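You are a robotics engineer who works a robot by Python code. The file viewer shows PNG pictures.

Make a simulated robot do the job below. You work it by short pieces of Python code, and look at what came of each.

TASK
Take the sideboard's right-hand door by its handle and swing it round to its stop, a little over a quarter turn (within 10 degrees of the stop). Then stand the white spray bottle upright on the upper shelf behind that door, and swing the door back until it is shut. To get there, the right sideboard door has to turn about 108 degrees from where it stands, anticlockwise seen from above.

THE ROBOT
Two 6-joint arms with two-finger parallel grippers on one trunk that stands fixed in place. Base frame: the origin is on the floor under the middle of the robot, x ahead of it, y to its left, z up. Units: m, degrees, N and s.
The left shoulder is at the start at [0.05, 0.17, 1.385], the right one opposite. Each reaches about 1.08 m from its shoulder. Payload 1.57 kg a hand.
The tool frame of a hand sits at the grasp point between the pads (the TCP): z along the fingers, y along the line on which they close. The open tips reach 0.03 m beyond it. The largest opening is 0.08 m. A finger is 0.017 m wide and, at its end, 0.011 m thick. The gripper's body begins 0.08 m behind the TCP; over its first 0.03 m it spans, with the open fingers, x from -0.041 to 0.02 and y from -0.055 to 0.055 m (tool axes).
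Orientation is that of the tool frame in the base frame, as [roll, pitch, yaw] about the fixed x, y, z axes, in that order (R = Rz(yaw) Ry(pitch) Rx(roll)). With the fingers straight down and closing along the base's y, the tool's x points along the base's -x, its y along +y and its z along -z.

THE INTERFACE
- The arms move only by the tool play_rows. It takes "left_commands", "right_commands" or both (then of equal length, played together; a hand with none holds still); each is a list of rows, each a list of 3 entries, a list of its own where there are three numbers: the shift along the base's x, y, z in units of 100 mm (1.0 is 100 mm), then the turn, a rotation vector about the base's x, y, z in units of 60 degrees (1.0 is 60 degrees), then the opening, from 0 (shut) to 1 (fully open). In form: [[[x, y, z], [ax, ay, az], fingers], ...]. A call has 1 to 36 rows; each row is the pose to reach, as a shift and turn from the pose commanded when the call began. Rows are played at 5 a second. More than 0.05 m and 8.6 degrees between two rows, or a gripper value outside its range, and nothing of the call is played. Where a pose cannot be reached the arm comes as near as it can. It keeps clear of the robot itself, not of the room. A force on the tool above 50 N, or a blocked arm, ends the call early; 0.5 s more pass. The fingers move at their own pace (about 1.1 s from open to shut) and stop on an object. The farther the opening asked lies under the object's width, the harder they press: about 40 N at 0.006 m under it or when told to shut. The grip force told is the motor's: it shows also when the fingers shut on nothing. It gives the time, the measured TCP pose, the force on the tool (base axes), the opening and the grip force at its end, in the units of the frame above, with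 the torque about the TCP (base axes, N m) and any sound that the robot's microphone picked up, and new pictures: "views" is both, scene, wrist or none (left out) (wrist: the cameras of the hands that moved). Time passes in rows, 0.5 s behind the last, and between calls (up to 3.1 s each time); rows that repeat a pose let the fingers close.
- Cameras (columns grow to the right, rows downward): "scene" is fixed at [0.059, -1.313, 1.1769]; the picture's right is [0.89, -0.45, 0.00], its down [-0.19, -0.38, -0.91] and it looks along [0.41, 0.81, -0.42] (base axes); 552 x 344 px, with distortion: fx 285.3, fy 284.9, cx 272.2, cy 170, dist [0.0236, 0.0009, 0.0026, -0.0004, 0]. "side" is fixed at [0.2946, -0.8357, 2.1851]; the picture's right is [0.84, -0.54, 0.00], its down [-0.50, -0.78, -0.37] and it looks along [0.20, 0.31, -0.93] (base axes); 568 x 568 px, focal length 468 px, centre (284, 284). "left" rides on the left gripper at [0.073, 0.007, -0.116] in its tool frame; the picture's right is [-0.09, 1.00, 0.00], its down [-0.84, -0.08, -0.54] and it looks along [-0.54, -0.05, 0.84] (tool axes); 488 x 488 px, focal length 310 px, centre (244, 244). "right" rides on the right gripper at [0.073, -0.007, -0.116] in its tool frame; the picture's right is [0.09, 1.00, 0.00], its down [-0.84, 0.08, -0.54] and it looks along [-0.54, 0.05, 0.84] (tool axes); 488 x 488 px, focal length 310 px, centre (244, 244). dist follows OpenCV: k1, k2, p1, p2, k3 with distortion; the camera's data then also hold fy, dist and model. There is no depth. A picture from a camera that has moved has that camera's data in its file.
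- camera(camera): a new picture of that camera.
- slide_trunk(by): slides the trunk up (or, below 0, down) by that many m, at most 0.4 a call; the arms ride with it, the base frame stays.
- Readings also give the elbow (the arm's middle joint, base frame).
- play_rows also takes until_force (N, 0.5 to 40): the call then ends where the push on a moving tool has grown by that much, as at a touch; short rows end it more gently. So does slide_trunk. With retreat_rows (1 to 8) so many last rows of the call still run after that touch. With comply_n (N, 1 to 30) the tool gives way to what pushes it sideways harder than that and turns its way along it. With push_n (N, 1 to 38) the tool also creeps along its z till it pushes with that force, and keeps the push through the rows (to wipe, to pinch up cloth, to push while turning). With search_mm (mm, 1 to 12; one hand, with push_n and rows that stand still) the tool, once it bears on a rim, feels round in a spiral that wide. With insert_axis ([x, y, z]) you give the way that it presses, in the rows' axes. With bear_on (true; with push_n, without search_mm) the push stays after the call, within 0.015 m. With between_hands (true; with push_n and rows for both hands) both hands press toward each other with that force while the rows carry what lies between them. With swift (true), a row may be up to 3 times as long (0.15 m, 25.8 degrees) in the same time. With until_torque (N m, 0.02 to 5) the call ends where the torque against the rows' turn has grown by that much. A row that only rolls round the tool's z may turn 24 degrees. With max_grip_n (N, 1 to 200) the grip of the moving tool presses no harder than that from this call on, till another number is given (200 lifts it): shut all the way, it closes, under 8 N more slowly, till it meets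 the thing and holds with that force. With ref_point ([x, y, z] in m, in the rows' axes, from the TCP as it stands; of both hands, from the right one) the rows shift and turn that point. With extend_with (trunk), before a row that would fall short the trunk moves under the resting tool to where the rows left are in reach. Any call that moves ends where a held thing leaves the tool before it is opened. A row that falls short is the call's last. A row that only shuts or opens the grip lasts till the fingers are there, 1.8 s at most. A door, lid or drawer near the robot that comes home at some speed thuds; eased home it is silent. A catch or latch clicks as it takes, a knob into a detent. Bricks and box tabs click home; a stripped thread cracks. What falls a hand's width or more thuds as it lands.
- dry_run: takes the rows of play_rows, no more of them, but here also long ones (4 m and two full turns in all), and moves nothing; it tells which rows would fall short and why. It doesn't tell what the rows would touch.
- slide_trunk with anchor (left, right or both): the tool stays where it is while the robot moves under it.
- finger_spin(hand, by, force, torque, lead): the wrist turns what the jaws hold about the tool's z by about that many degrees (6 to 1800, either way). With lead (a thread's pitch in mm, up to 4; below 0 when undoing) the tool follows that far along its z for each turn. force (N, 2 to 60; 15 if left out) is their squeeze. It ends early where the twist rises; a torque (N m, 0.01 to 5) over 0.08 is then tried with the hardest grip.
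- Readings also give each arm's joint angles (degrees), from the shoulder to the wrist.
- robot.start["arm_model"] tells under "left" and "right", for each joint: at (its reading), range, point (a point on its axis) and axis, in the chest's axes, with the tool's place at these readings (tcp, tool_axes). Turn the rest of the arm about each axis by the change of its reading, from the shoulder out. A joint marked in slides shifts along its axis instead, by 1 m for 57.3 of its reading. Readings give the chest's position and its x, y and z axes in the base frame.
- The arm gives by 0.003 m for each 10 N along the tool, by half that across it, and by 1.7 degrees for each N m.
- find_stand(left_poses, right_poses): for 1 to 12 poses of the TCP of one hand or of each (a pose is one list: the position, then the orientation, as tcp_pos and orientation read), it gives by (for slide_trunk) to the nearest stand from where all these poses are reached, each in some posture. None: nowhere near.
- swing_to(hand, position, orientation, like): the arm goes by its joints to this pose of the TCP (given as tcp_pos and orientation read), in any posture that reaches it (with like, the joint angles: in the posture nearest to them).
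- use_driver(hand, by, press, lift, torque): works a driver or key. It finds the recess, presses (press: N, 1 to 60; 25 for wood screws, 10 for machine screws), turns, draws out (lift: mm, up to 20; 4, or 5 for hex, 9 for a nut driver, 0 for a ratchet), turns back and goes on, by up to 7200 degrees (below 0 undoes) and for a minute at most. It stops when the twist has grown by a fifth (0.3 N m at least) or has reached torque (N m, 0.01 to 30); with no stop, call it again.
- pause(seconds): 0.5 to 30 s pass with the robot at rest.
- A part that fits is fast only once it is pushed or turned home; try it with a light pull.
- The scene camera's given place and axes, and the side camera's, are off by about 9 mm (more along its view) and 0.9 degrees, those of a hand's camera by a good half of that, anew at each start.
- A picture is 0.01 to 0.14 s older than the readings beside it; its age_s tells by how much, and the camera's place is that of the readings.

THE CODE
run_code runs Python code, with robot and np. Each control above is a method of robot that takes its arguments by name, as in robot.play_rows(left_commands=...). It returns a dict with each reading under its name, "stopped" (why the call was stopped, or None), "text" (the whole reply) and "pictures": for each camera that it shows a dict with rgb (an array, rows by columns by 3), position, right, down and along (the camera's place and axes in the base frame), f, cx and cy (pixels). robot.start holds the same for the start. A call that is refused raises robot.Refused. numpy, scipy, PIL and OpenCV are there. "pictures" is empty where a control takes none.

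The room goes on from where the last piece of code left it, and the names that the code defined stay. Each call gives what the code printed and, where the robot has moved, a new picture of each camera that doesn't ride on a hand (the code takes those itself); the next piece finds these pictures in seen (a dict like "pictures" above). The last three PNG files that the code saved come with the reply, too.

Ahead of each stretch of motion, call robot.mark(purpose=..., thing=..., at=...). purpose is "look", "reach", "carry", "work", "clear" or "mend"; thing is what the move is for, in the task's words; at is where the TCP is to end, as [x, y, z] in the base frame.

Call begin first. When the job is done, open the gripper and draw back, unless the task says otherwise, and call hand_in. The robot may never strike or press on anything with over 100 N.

Request:
begin()

```text
The code runs in /workdir/runs/start0.
time_s: 0.0
left_tcp_pos: [0.7931, 0.1697, 1.1626]
left_orientation: [179.9, 0.0, 180.0]
left_ft_force: [0.2, -0.1, 0.0]
left_moment: [-0.03, 0.0, 0.0]
left_gripper_width: 0.0798
left_gripper_force: 0.0
left_joint angles: [0.0, 0.0, 9.3, 10.3, 0.0, -90.0, 0.0]
left_elbow: [0.6929, 0.168, 1.3876]
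right_tcp_pos: [0.4165, -0.6367, 1.1633]
right_orientation: [-180.0, 0.1, 180.0]
right_ft_force: [-0.2, 0.8, 0.2]
right_moment: [0.0, 0.01, 0.01]
right_gripper_width: 0.0797
right_gripper_force: 0.1
right_joint angles: [51.8, 0.0, 5.5, 5.5, 0.0, -90.0, -51.8]
right_elbow: [0.3548, -0.557, 1.3859]
trunk travel left (down, up): [-0.89, 0.08]
chest position: [-0.0001, -0.0009, 1.3849]
chest axes: [[1.0, 0.0, -0.0004], [0.0, 1.0, 0.0006], [0.0004, -0.0006, 1.0]]
at 0 s; pictures: scene, side
```

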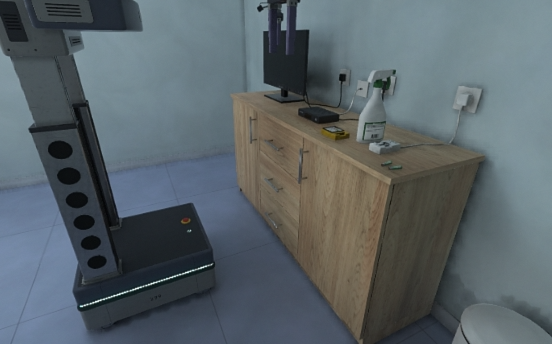

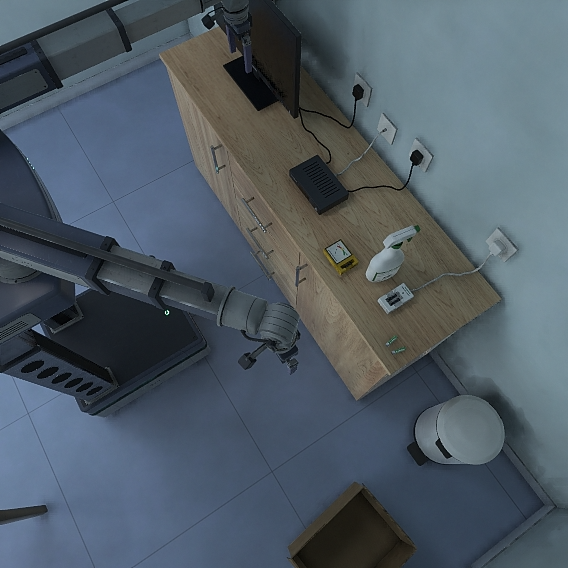

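```python
import json, cv2
from PIL import Image
s=robot.start
print(s.keys())
print(json.dumps(s['arm_model'],default=str))
P=dict(s['pictures'])
for c in ['left','right']:
    r=robot.camera(camera=c); P[c]=r['pictures'][c]
for k,v in P.items():
    print(k,{a:b for a,b in v.items() if a!='rgb'})
Image.fromarray(P['scene']['rgb']).resize((552*3,344*3),Image.LANCZOS).save('scene.png')
Image.fromarray(P['side']['rgb']).resize((568*2,568*2),Image.LANCZOS).save('side.png')
Image.fromarray(np.hstack([P['left']['rgb'],P['right']['rgb']])).resize((488*4,488*2),Image.LANCZOS).save('wr.png')
```

```text
dict_keys(['stopped', 'text', 'time_s', 'left_tcp_pos', 'left_orientation', 'left_ft_force', 'left_moment', 'left_gripper_width', 'left_gripper_force', 'left_joint angles', 'left_elbow', 'right_tcp_pos', 'right_orientation', 'right_ft_force', 'right_moment', 'right_gripper_width', 'right_gripper_force', 'right_joint angles', 'right_elbow', 'trunk travel left (down, up)', 'chest position', 'chest axes', 'pictures', 'arm_model'])
{"left": {"at": [0.0, 0.0, 9.29, 10.33, 0.0, -90.0, 0.0], "range": [[-107.0, 107.0], [0.0, 0.0], [0.0, 14.0], [0.0, 14.0], [-164.0, 164.0], [-115.0, 115.0], [-172.0, 172.0]], "point": [[0.0494, 0.1708, -0.1094], [0.0494, 0.1709, 0.0006], [0.4916, 0.1709, 0.0008], [0.6919, 0.1709, 0.0009], [0.6919, 0.1709, 0.0009], [0.7919, 0.1709, 0.0009], [0.792, 0.1709, -0.0641]], "axis": [[-0.0004, 0.0006, 1.0], [0.0, 0.0, 0.0], [1.0, 0.0, 0.0005], [1.0, 0.0, 0.0005], [-1.0, 0.0, -0.0005], [0.0, -1.0, 0.0006], [-0.0004, 0.0006, 1.0]], "slides": [false, false, true, true, false, false, false], "tcp": [0.792, 0.1708, -0.2191], "tool_axes": [[-1.0, 0.0, -0.0004], [0.0, 1.0, -0.0006], [0.0004, -0.0006, -1.0]]}, "right": {"at": [51.79, 0.0, 5.52, 5.52, 0.0, -90.0, -51.78],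 "range": [[-107.0, 107.0], [0.0, 0.0], [0.0, 14.0], [0.0, 14.0], [-164.0, 164.0], [-115.0, 115.0], [-172.0, 172.0]], "point": [[0.0494, -0.1692, -0.1092], [0.0494, -0.1691, 0.0008], [0.2822, -0.4648, 0.0011], [0.3541, -0.5561, 0.0012], [0.3541, -0.5561, 0.0012], [0.416, -0.6347, 0.0013], [0.416, -0.6348, -0.0637]], "axis": [[0.0004, -0.0006, -1.0], [0.0, 0.0, 0.0], [0.6186, -0.7857, 0.0008], [0.6186, -0.7857, 0.0008], [0.6186, -0.7857, 0.0008], [-0.7857, -0.6186, 0.0001], [0.0004, -0.0006, -1.0]], "slides": [false, false, true, true, false, false, false], "tcp": [0.416, -0.6349, -0.2187], "tool_axes": [[-1.0, 0.0001, -0.0004], [0.0, 1.0, -0.0006], [0.0004, -0.0006, -1.0]]}}
scene {'position': array([ 0.059 , -1.313 ,  1.1769]), 'right': array([ 0.8938, -0.4485,  0.    ]), 'down': array([-0.1888, -0.3763, -0.9071]), 'along': array([ 0.4068,  0.8107, -0.421 ]), 'f': 285.3, 'cx': 272.2, 'cy': 170.0, 'fy': 284.9, 'dist': array([ 0.0236,  0.0009,  0.0026, -0.0004,  0.    ]), 'model': 'radial', 'age_s': 0.074}
right {'position': array([ 0.3453, -0.6443,  1.2793]), 'right': array([-9.380e-02,  9.956e-01,  2.000e-04]), 'down': array([0.8363, 0.0788, 0.5426]), 'along': array([ 0.5402,  0.051 , -0.84  ]), 'f': 310.5, 'cx': 244.0, 'cy': 244.0, 'age_s': 0.037}
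left {'position': array([0.7202, 0.1765, 1.2814]), 'right': array([ 0.0914,  0.9958, -0.0014]), 'down': array([ 0.8382, -0.0763,  0.54  ]), 'along': array([ 0.5377, -0.0504, -0.8417]), 'f': 310.5, 'cx': 244.0, 'cy': 244.0, 'age_s': 0.031}
side {'position': array([ 0.2946, -0.8357,  2.1851]), 'right': array([ 0.8417, -0.5399,  0.    ]), 'down': array([-0.5025, -0.7835, -0.3656]), 'along': array([ 0.1974,  0.3077, -0.9308]), 'f': 468.5, 'cx': 284.0, 'cy': 284.0, 'age_s': 0.048}
at 0 s; pictures: scene.png, side.png, wr.png
```

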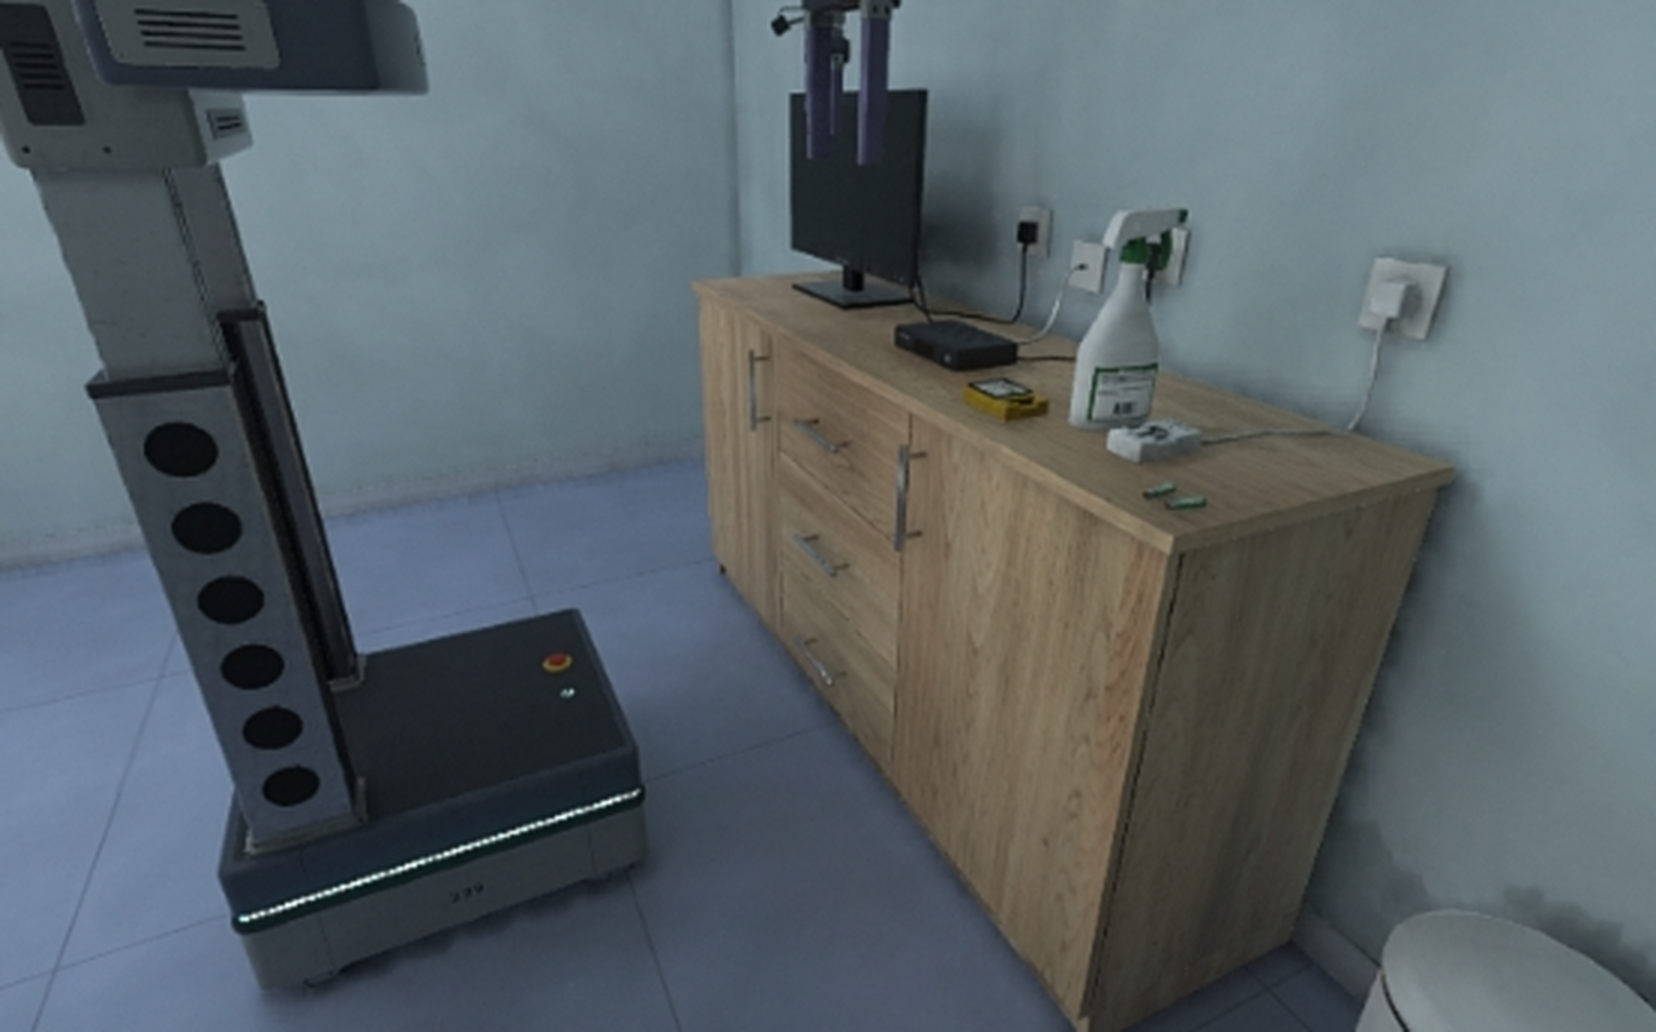

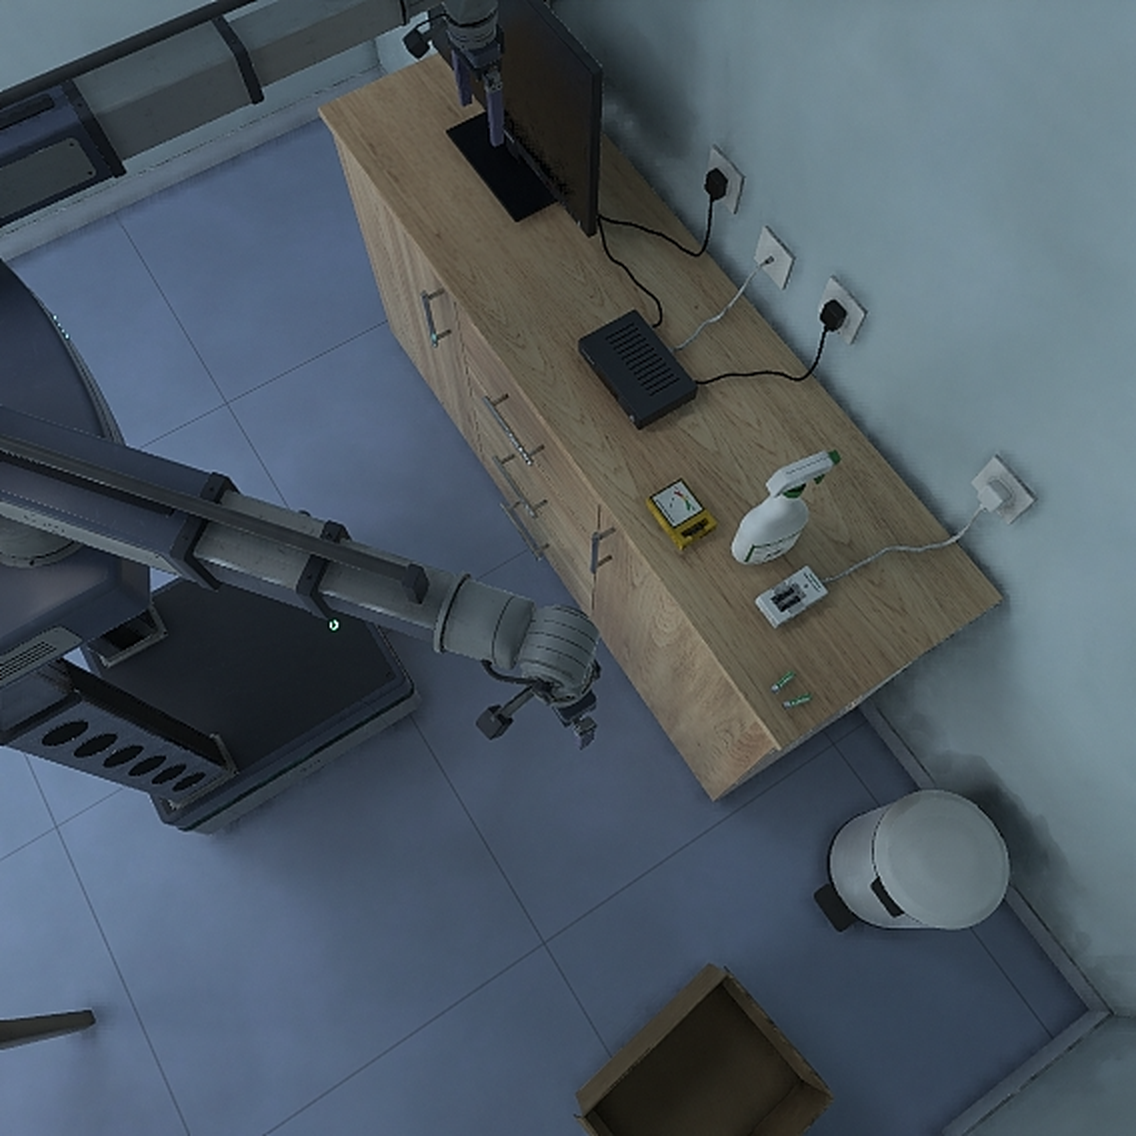

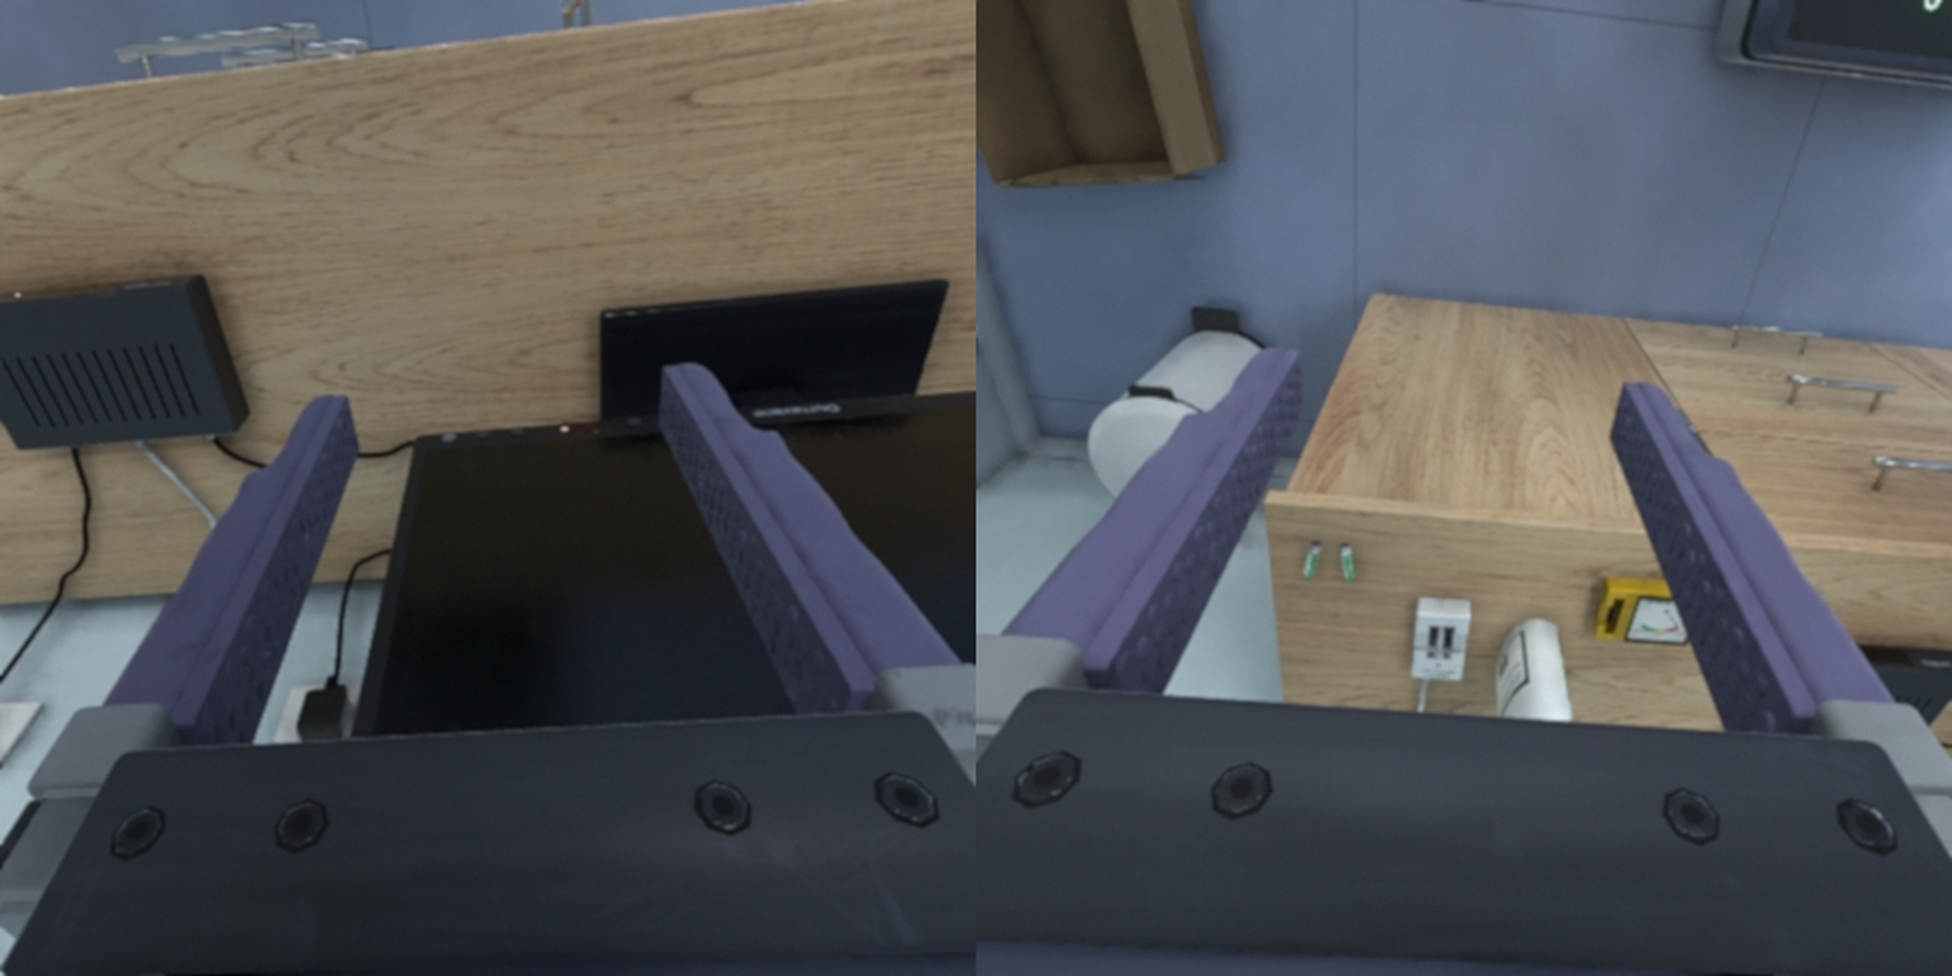

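```python
from PIL import ImageDraw
from scipy.spatial.transform import Rotation as Rot
def grab(c,n=6):
    ps=[robot.camera(camera=c)['pictures'][c] for _ in range(n)]
    d=dict(ps[-1]); d['rgb']=np.mean([p['rgb'].astype(float) for p in ps],0).round().astype(np.uint8); return d
def ray(c,u,v):
    if 'dist' in c:
        K=np.array([[c['f'],0,c['cx']],[0,c['fy'],c['cy']],[0,0,1.]])
        x,y=cv2.undistortPoints(np.array([[[u,v]]],float),K,np.array(c['dist']))[0,0]
    else: x,y=(u-c['cx'])/c['f'],(v-c['cy'])/c['f']
    d=c['along']+x*c['right']+y*c['down']; return np.array(c['position']),d/np.linalg.norm(d)
def proj(c,p):
    q=np.array(p,float)-c['position']; X=np.array([q@c['right'],q@c['down'],q@c['along']])
    if 'dist' in c:
        K=np.array([[c['f'],0,c['cx']],[0,c['fy'],c['cy']],[0,0,1.]])
        return cv2.projectPoints(X[None],np.zeros(3),np.zeros(3),K,np.array(c['dist']))[0][0,0]
    return np.array([c['cx']+c['f']*X[0]/X[2],c['cy']+c['f']*X[1]/X[2]])
def tri(*obs):
    A=np.zeros((3,3));b=np.zeros(3);R=[]
    for c,u,v in obs:
        o,d=ray(c,u,v);M=np.eye(3)-np.outer(d,d);A+=M;b+=M@o;R.append((o,M))
    p=np.linalg.solve(A,b);return p.round(4),[round(float(np.linalg.norm(M@(p-o))),4) for o,M in R]
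def onplane(c,u,v,ax,val):
    o,d=ray(c,u,v);return (o+d*(val-o[ax])/d[ax]).round(4)
def zoom(c,box,sc,name,pts=(),step=10,gain=1.0,gamma=1.0):
    x0,y0,x1,y1=box
    a=np.clip(255*((c['rgb']/255.)**gamma)*gain,0,255).astype(np.uint8)
    im=Image.fromarray(a).crop(box).resize(((x1-x0)*sc,(y1-y0)*sc),Image.BICUBIC);d=ImageDraw.Draw(im)
    for x in range((x0//step+1)*step,x1,step):
        d.line([((x-x0)*sc,0),((x-x0)*sc,8)],fill='yellow');d.text(((x-x0)*sc-8,9),str(x),fill='yellow')
    for y in range((y0//step+1)*step,y1,step):
        d.line([(0,(y-y0)*sc),(8,(y-y0)*sc)],fill='yellow');d.text((10,(y-y0)*sc-5),str(y),fill='yellow')
    for p in pts:
        u,v=proj(c,p);u=(u-x0)*sc;v=(v-y0)*sc;d.ellipse([u-2,v-2,u+2,v+2],outline='red')
    if name: im.save(name)
    return im
P0={c:grab(c) for c in ['scene','side','left','right']}
zoom(P0['scene'],(280,55,500,205),7,'a.png',gain=1.3)
zoom(P0['side'],(270,210,510,410),6,'b.png',gain=1.3)
zoom(P0['right'],(120,130,488,380),4,'c.png',step=20)
```

```text
at 0 s; pictures: a.png, b.png, c.png
```

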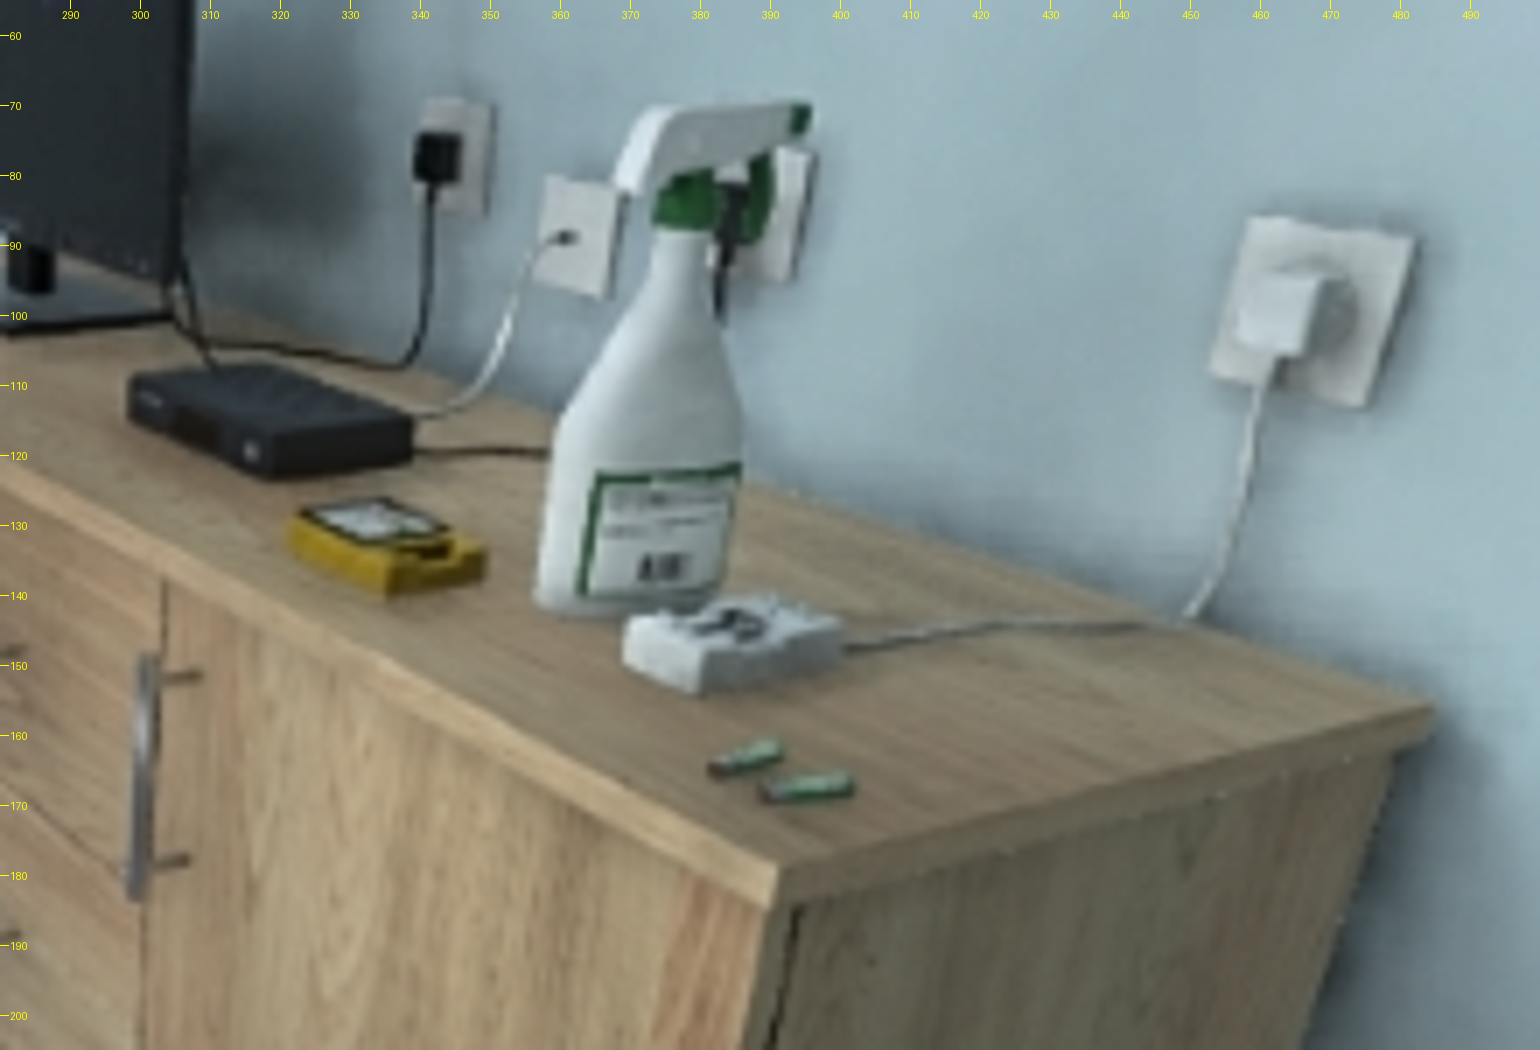

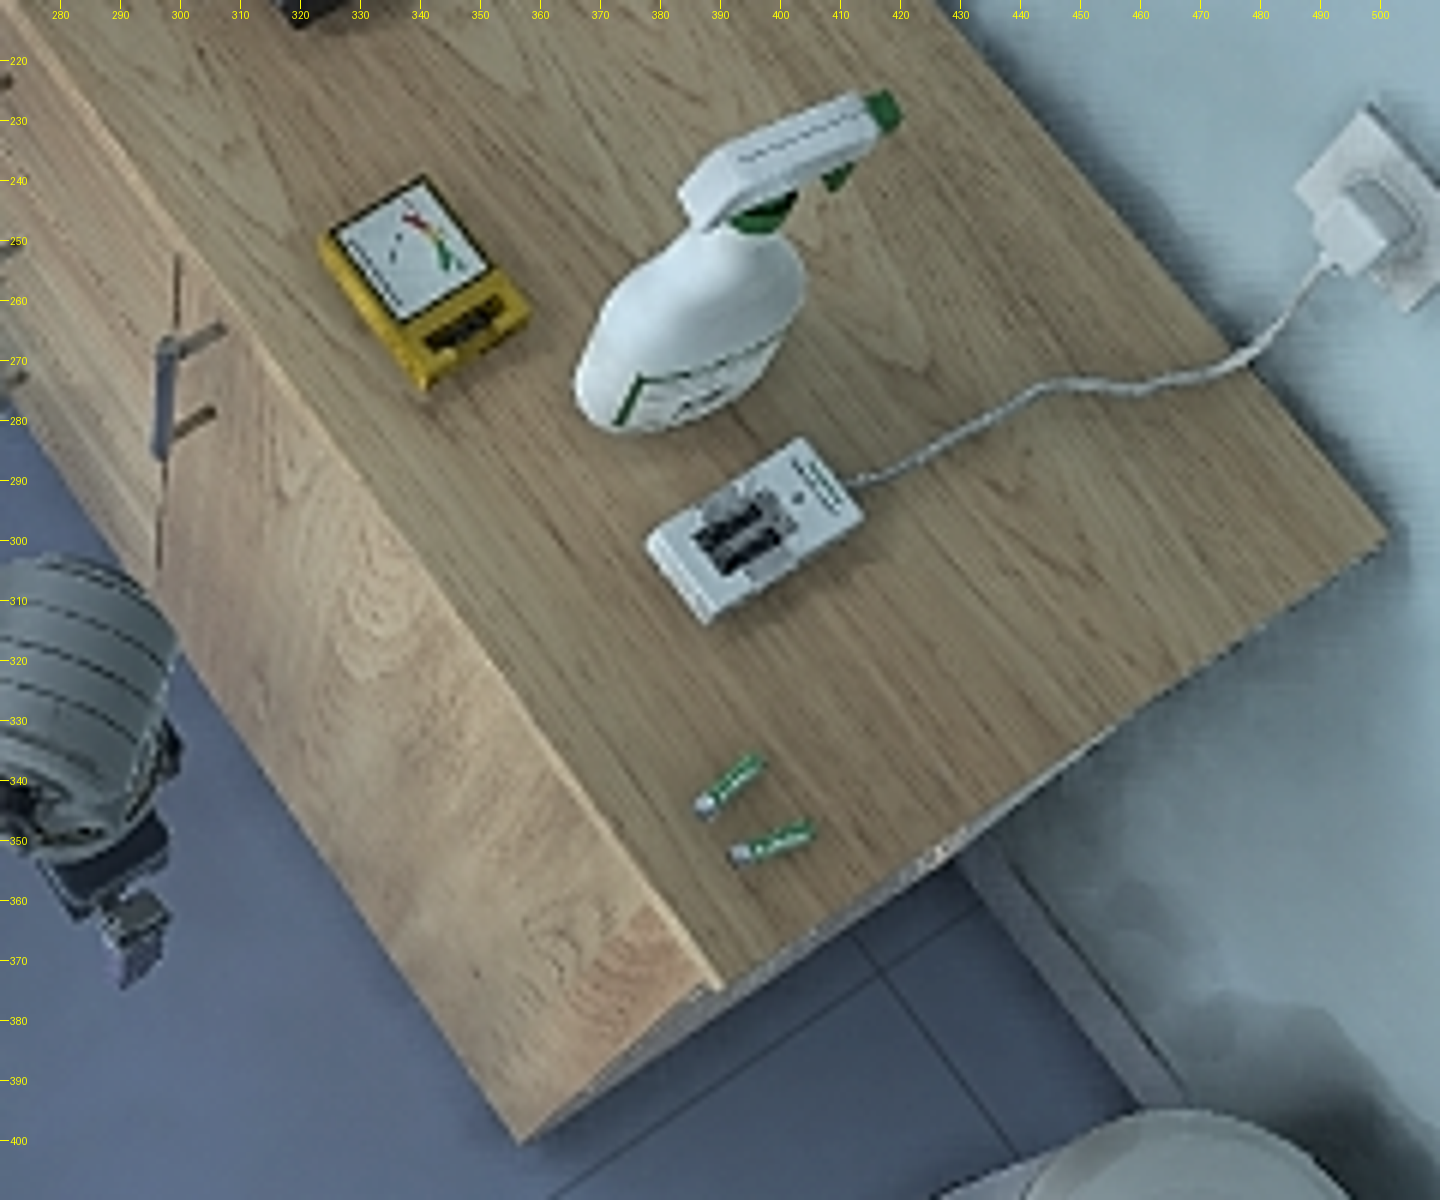

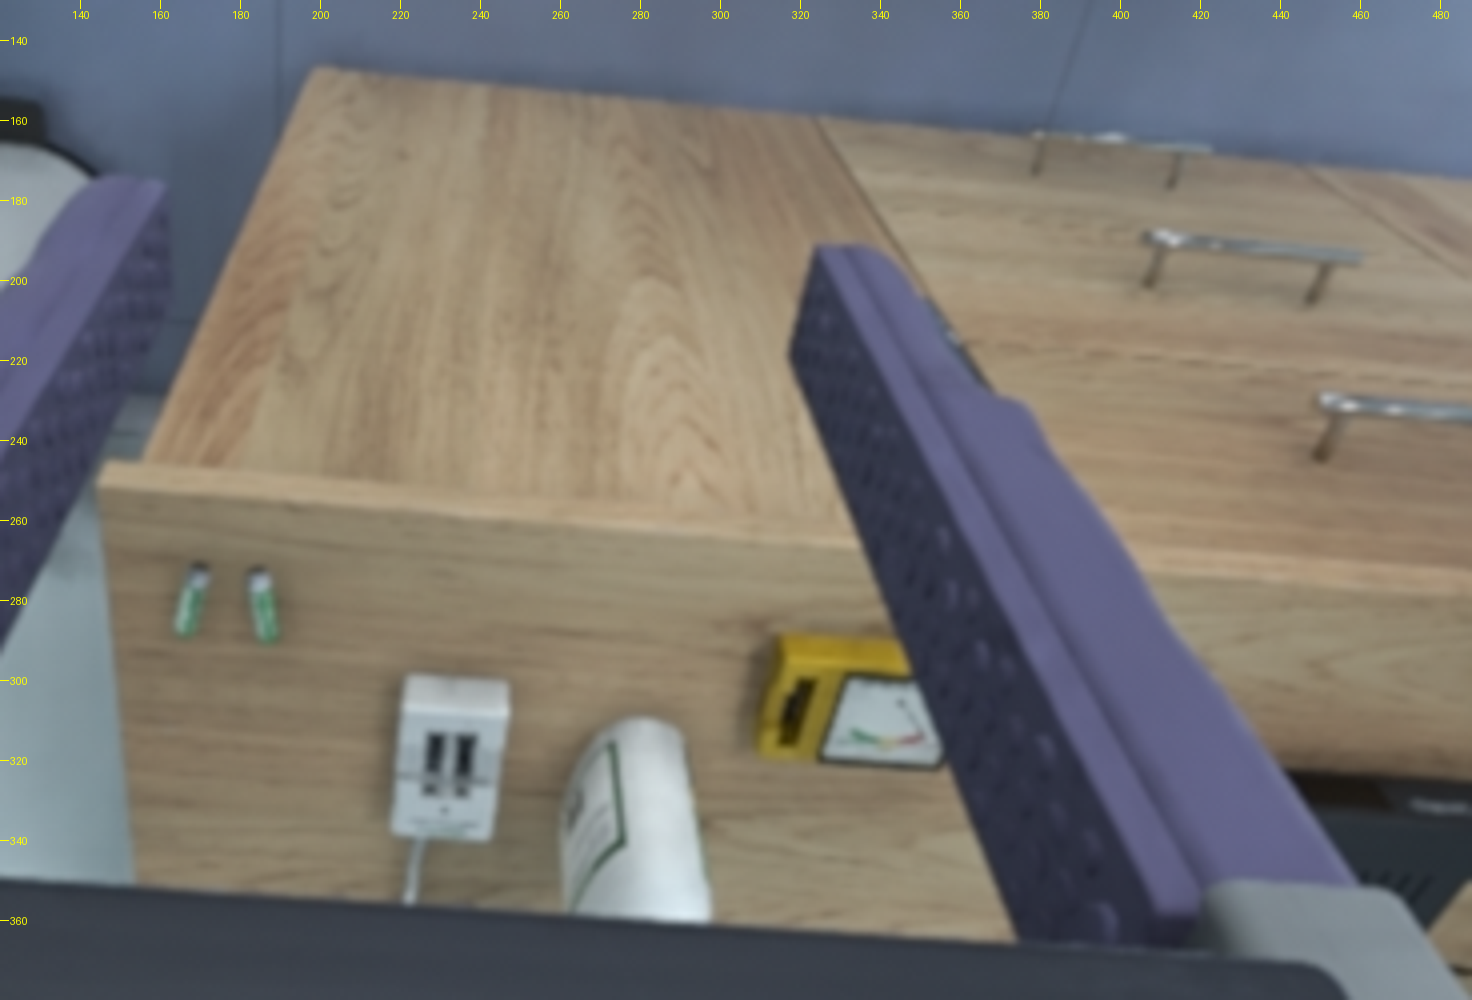

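```python
zoom(P0['scene'],(170,80,390,344),6,'a.png',gain=1.4)
zoom(P0['side'],(140,20,370,380),5,'b.png',gain=1.4)
zoom(P0['left'],(0,0,488,330),3,'c.png',step=20,gain=1.2)
```

```text
at 0 s; pictures: a.png, b.png, c.png
```

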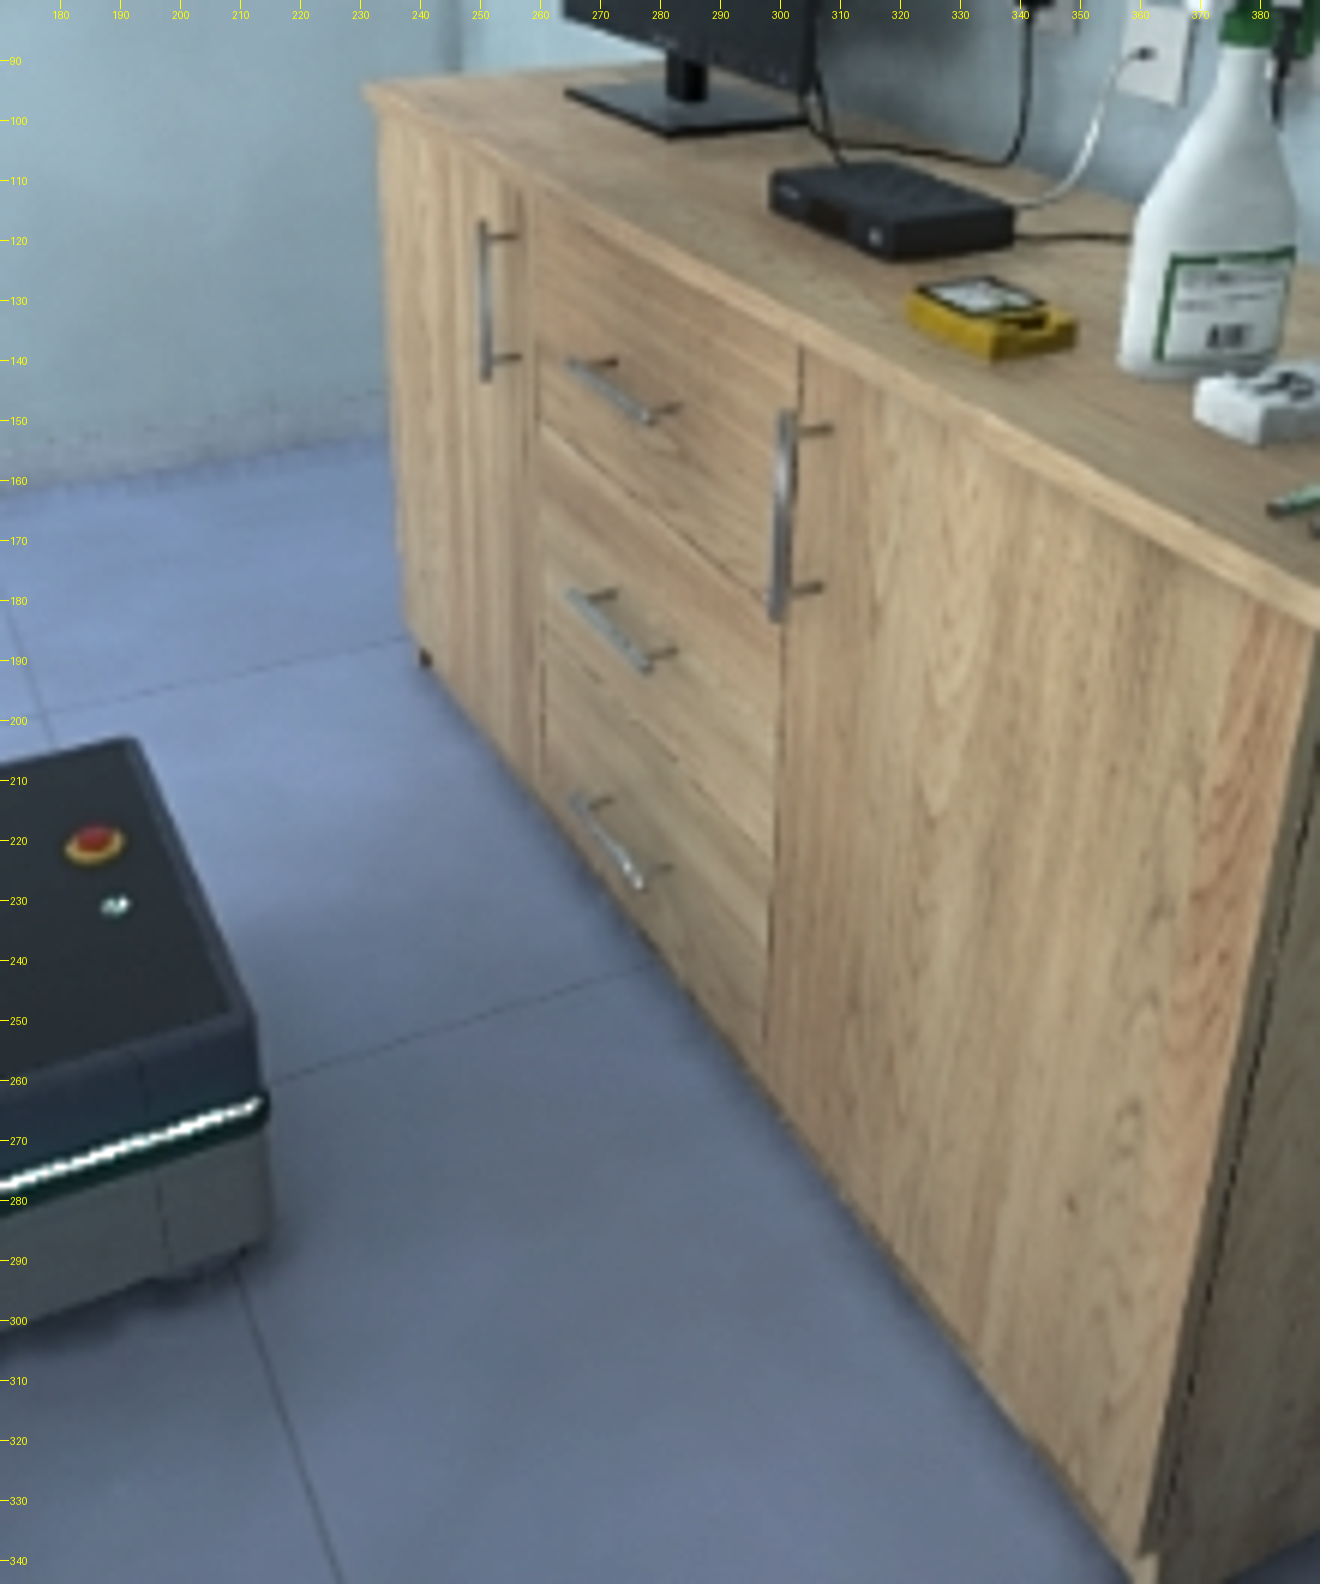

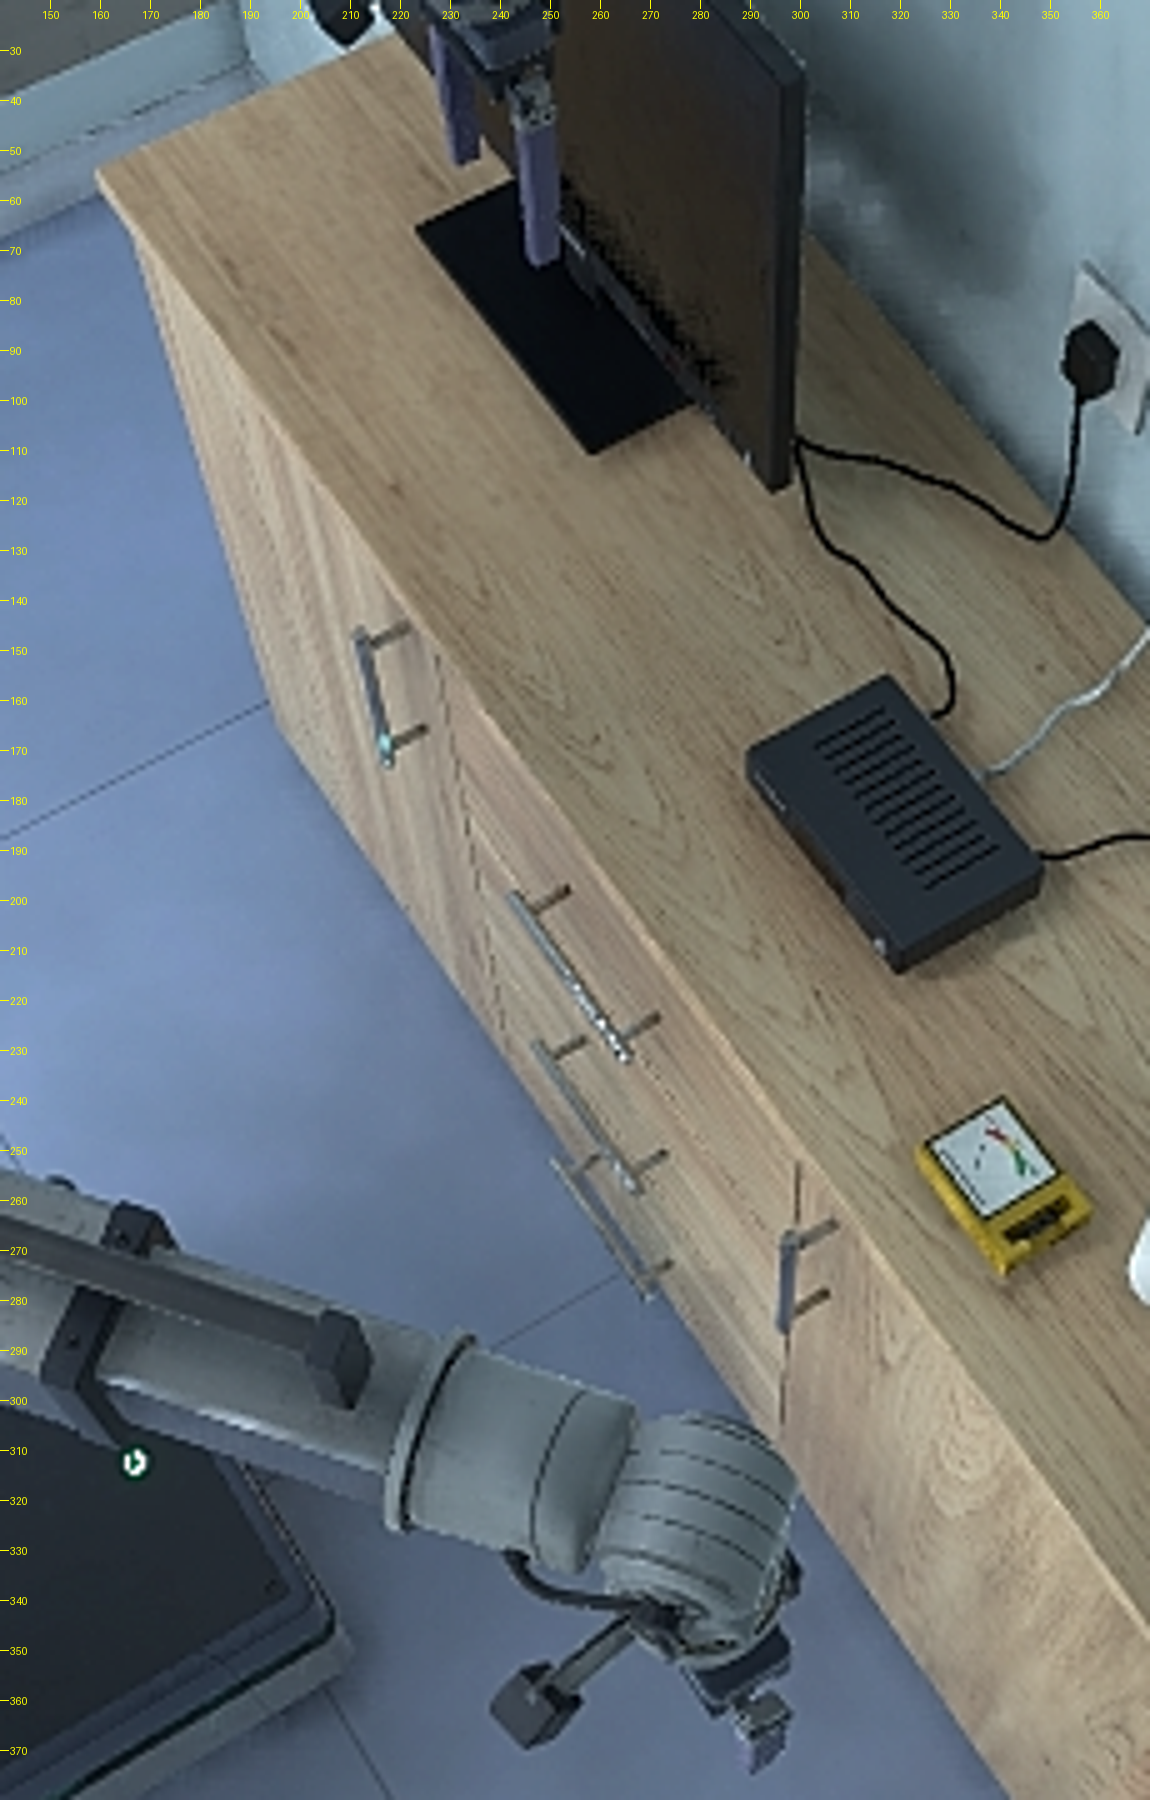

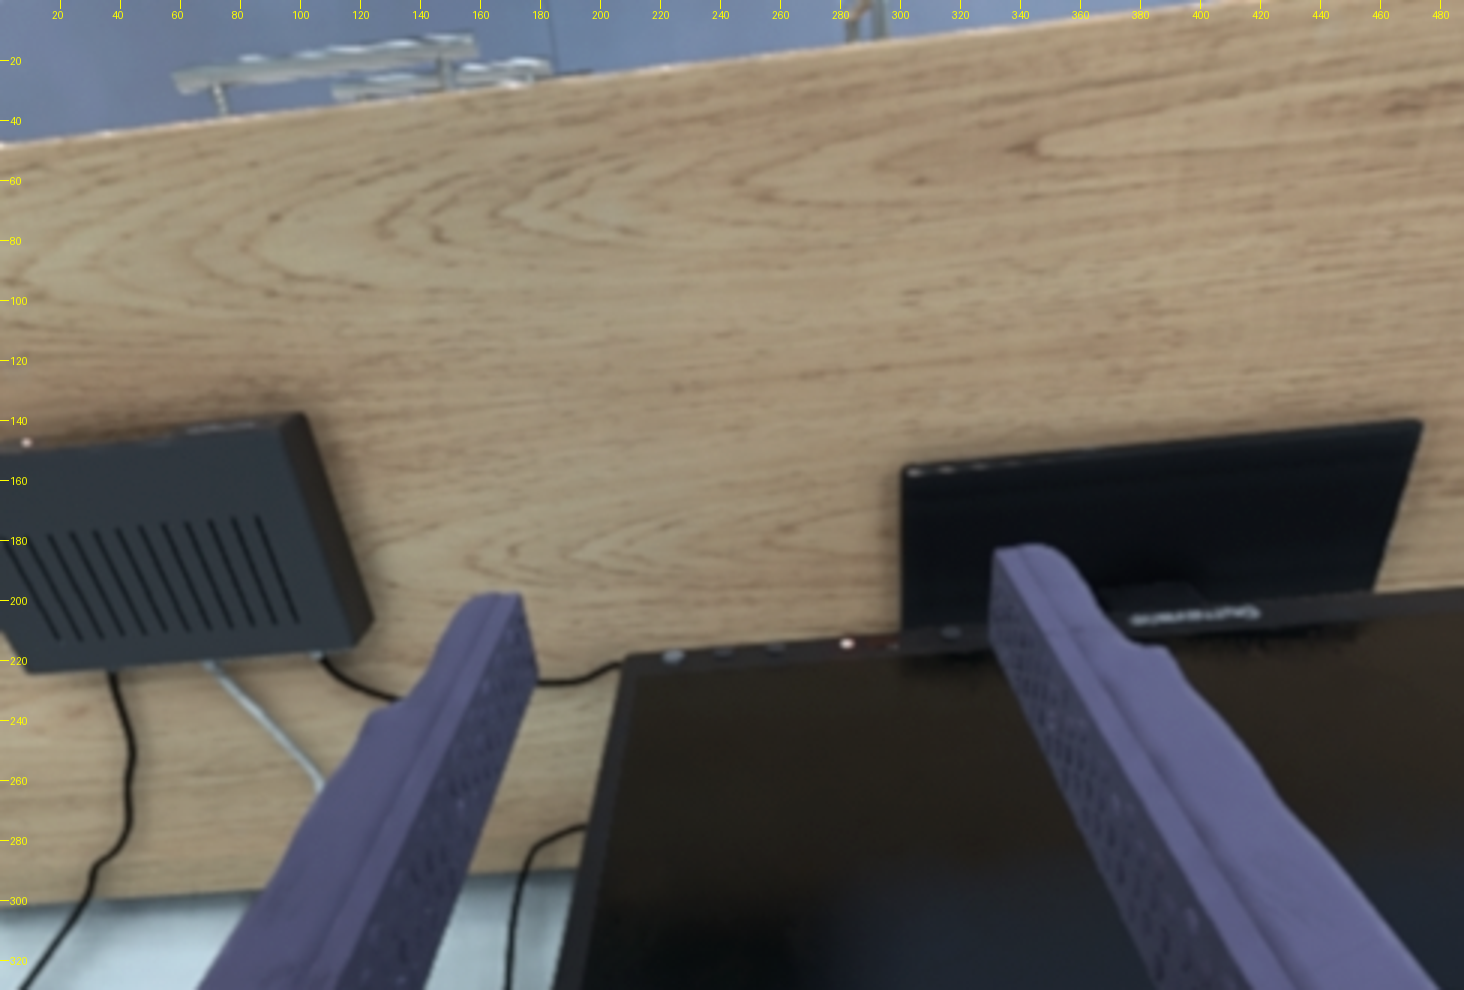

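```python
from scipy.optimize import least_squares
VIEWS={'scene':('scene',P0['scene']),'side':('side',P0['side']),'r0':('right',P0['right']),'l0':('left',P0['left'])}
OBS={
'tfr':{'scene':(391,178.7),'side':(390.7,374.7),'r0':(144.5,251)},
'tbr':{'scene':(485.1,155.9),'side':(501.3,299.7)},
'tfl':{'scene':(230.3,94.5),'side':(159,54.4)},
'hpu':{'scene':(308.6,151.6),'side':(307.3,264.7)},
'hpl':{'scene':(306.9,177.9),'side':(305.5,278.7)},
'ht':{'scene':(301.4,148.9),'side':(297.8,267.2)},
'hb':{'scene':(299.4,183.4),'side':(296.7,285.8)},
'noz':{'scene':(395.7,71.7),'side':(419.2,228)},
'b1':{'scene':(386.6,163.3),'side':(391.7,341),'r0':(185.5,281.5)},
'b2':{'scene':(395.3,167.6),'side':(398.7,350.5),'r0':(168,280)},
'dbr':{'scene':(360,339),'side':(356.8,400.8),'r0':(198.5,146.5)},
'lpu':{'scene':(256,119.3),'side':(221.8,145.4)},
'lpl':{'scene':(256.8,139.5),'side':(225.4,165.8)},
'd1l':{'scene':(272.8,140.2),'side':(253.8,197.8)},
'd1r':{'scene':(283.5,147.8),'side':(271.8,223.4),'r0':(450,245)},
'd2l':{'scene':(272.5,179),'side':(257,228),'r0':(447.5,206)},
'd2r':{'scene':(282.8,188.5),'side':(273.4,250.6),'r0':(407.3,201.8)},
'd3l':{'scene':(272,213.3),'side':(260,251.6),'r0':(412.8,176.8)},
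'd3r':{'scene':(281.8,224.5),'side':(274.4,272.8),'r0':(379,173.8)},
'tvl':{'scene':(264.2,95.5),'side':(223,65.8),'l0':(473.7,140.7)},
'tvr':{'scene':(281.3,102.2),'side':(258.4,111),'l0':(301,155.3)},
'rbl':{'side':(317.6,154.8),'l0':(116.3,216),'scene':(318.5,106.8)},
'rbr':{'side':(348.8,193.2),'l0':(9,224.7),'scene':(339,114.6)},
'lf1':{'side':(233,52.6)},'lf2':{'side':(248.2,72.8)},
'rf1':{'scene':(272.7,52.7)},'rf2':{'scene':(289.7,55)},
}
KNOWN={'lf1':[.7931,.1697+.0455,1.1326],'lf2':[.7931,.1697-.0455,1.1326],'rf1':[.4165,-.6367+.0455,1.1333],'rf2':[.4165,-.6367-.0455,1.1333]}
SAME=[(2,['tfr','tbr','tfl']),(2,['hpu','lpu']),(2,['hpl','lpl']),(0,['d1l','d2l','d3l']),(1,['d1l','d2l','d3l']),(0,['d1r','d2r','d3r']),(1,['d1r','d2r','d3r']),(0,['ht','hb']),(1,['ht','hb']),(0,['hpu','hpl']),(1,['hpu','hpl'])]
CN=['scene','side','right','left'];CORR={k:np.zeros(6) for k in CN}
def fix(c,name,e=None):
    e=CORR[name] if e is None else e
    A=np.array([c['right'],c['down'],c['along']]).T
    B=A@Rot.from_rotvec(e[3:]).as_matrix();d=dict(c)
    d['position']=c['position']+A@e[:3];d['right'],d['down'],d['along']=B.T;return d
def BA(verbose=True):
    names=list(OBS)
    X0=[KNOWN[n] if n in KNOWN else tri(*[(VIEWS[v][1],*uv) for v,uv in OBS[n].items()])[0] for n in names]
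    def res(x):
        E={k:x[6*i:6*i+6] for i,k in enumerate(CN)};X=dict(zip(names,x[24:].reshape(-1,3)))
        C={v:fix(c,n,E[n]) for v,(n,c) in VIEWS.items()};r=[]
        for n in names:
            for v,uv in OBS[n].items(): r+=list((proj(C[v],X[n])-uv)/0.6)
            if n in KNOWN: r+=list((X[n]-KNOWN[n])/0.002)
        for k in CN:
            s=1 if k in('scene','side') else .55
            r+=list(E[k][:3]/(0.006*s))+list(E[k][3:]/(np.radians(.55)*s))
        for ax,L in SAME:
            a=np.array([X[n][ax] for n in L]);r+=list((a-a.mean())/0.001)
        return np.array(r)
    o=least_squares(res,np.r_[np.zeros(24),np.ravel(X0)],loss='soft_l1',x_scale=0.01)
    for i,k in enumerate(CN): CORR[k]=o.x[6*i:6*i+6];print(k,(CORR[k][:3]*1000).round(1),np.degrees(CORR[k][3:]).round(2))
    X=dict(zip(names,o.x[24:].reshape(-1,3)))
    if verbose:
      for n in names: print(n,X[n].round(4),[round(float(np.linalg.norm(proj(fix(VIEWS[v][1],VIEWS[v][0]),X[n])-uv)),1) for v,uv in OBS[n].items()])
    return X
X=BA()
```

```text
scene [5.5 4.4 1.4] [-0.17 -0.78 -0.49]
side [ 4.6  3.1 -6.3] [-0.1  -0.06  0.21]
right [2.2 1.1 1.3] [-0.61  0.01 -0.21]
left [-2.   4.9  1.6] [-0.3  -0.14  0.07]
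tfr [ 0.6979 -0.7974  0.7968] [0.4, 0.3, 0.1]
tbr [ 1.1338 -0.7998  0.7962] [0.4, 0.1]
tfl [0.7022 0.7033 0.7963] [0.4, 0.1]
hpu [ 0.7098 -0.3417  0.7196] [0.1, 0.1]
hpl [ 0.7096 -0.3416  0.5914] [0.0, 0.1]
ht [ 0.6728 -0.3392  0.7377] [0.3, 0.3]
hb [ 0.6725 -0.3394  0.5696] [0.1, 0.3]
noz [ 0.9316 -0.5326  1.0578] [0.6, 0.4]
b1 [ 0.7594 -0.7193  0.8045] [0.2, 0.2, 0.1]
b2 [ 0.7596 -0.7541  0.8037] [0.1, 0.2, 0.1]
dbr [ 0.7095 -0.7853  0.0743] [0.3, 0.0, 0.3]
lpu [0.7124 0.2475 0.7196] [0.4, 0.2]
lpl [0.7115 0.2469 0.5914] [0.1, 0.0]
d1l [0.7107 0.0178 0.6591] [0.1, 0.1]
d1r [ 0.71   -0.1106  0.6575] [0.2, 0.1, 0.1]
d2l [0.7106 0.0178 0.4209] [0.0, 0.2, 0.3]
d2r [ 0.71   -0.1105  0.4217] [0.1, 0.2, 0.2]
d3l [0.7104 0.018  0.1839] [0.4, 0.1, 0.2]
d3r [ 0.71   -0.1105  0.1846] [0.2, 0.1, 0.2]
tvl [0.8806 0.5049 0.8058] [0.1, 0.1, 0.0]
tvr [0.8791 0.2466 0.8049] [0.6, 0.7, 0.2]
rbl [ 0.9407 -0.0557  0.8357] [0.4, 0.0, 0.7]
rbr [ 0.9405 -0.2387  0.8346] [0.1, 0.0, 0.3]
lf1 [0.7934 0.2153 1.1329] [0.1]
lf2 [0.7922 0.1241 1.1321] [0.3]
rf1 [ 0.4156 -0.5908  1.1338] [0.3]
rf2 [ 0.4157 -0.6818  1.1331] [0.2]
at 0 s; pictures: none, as the robot has not moved
```

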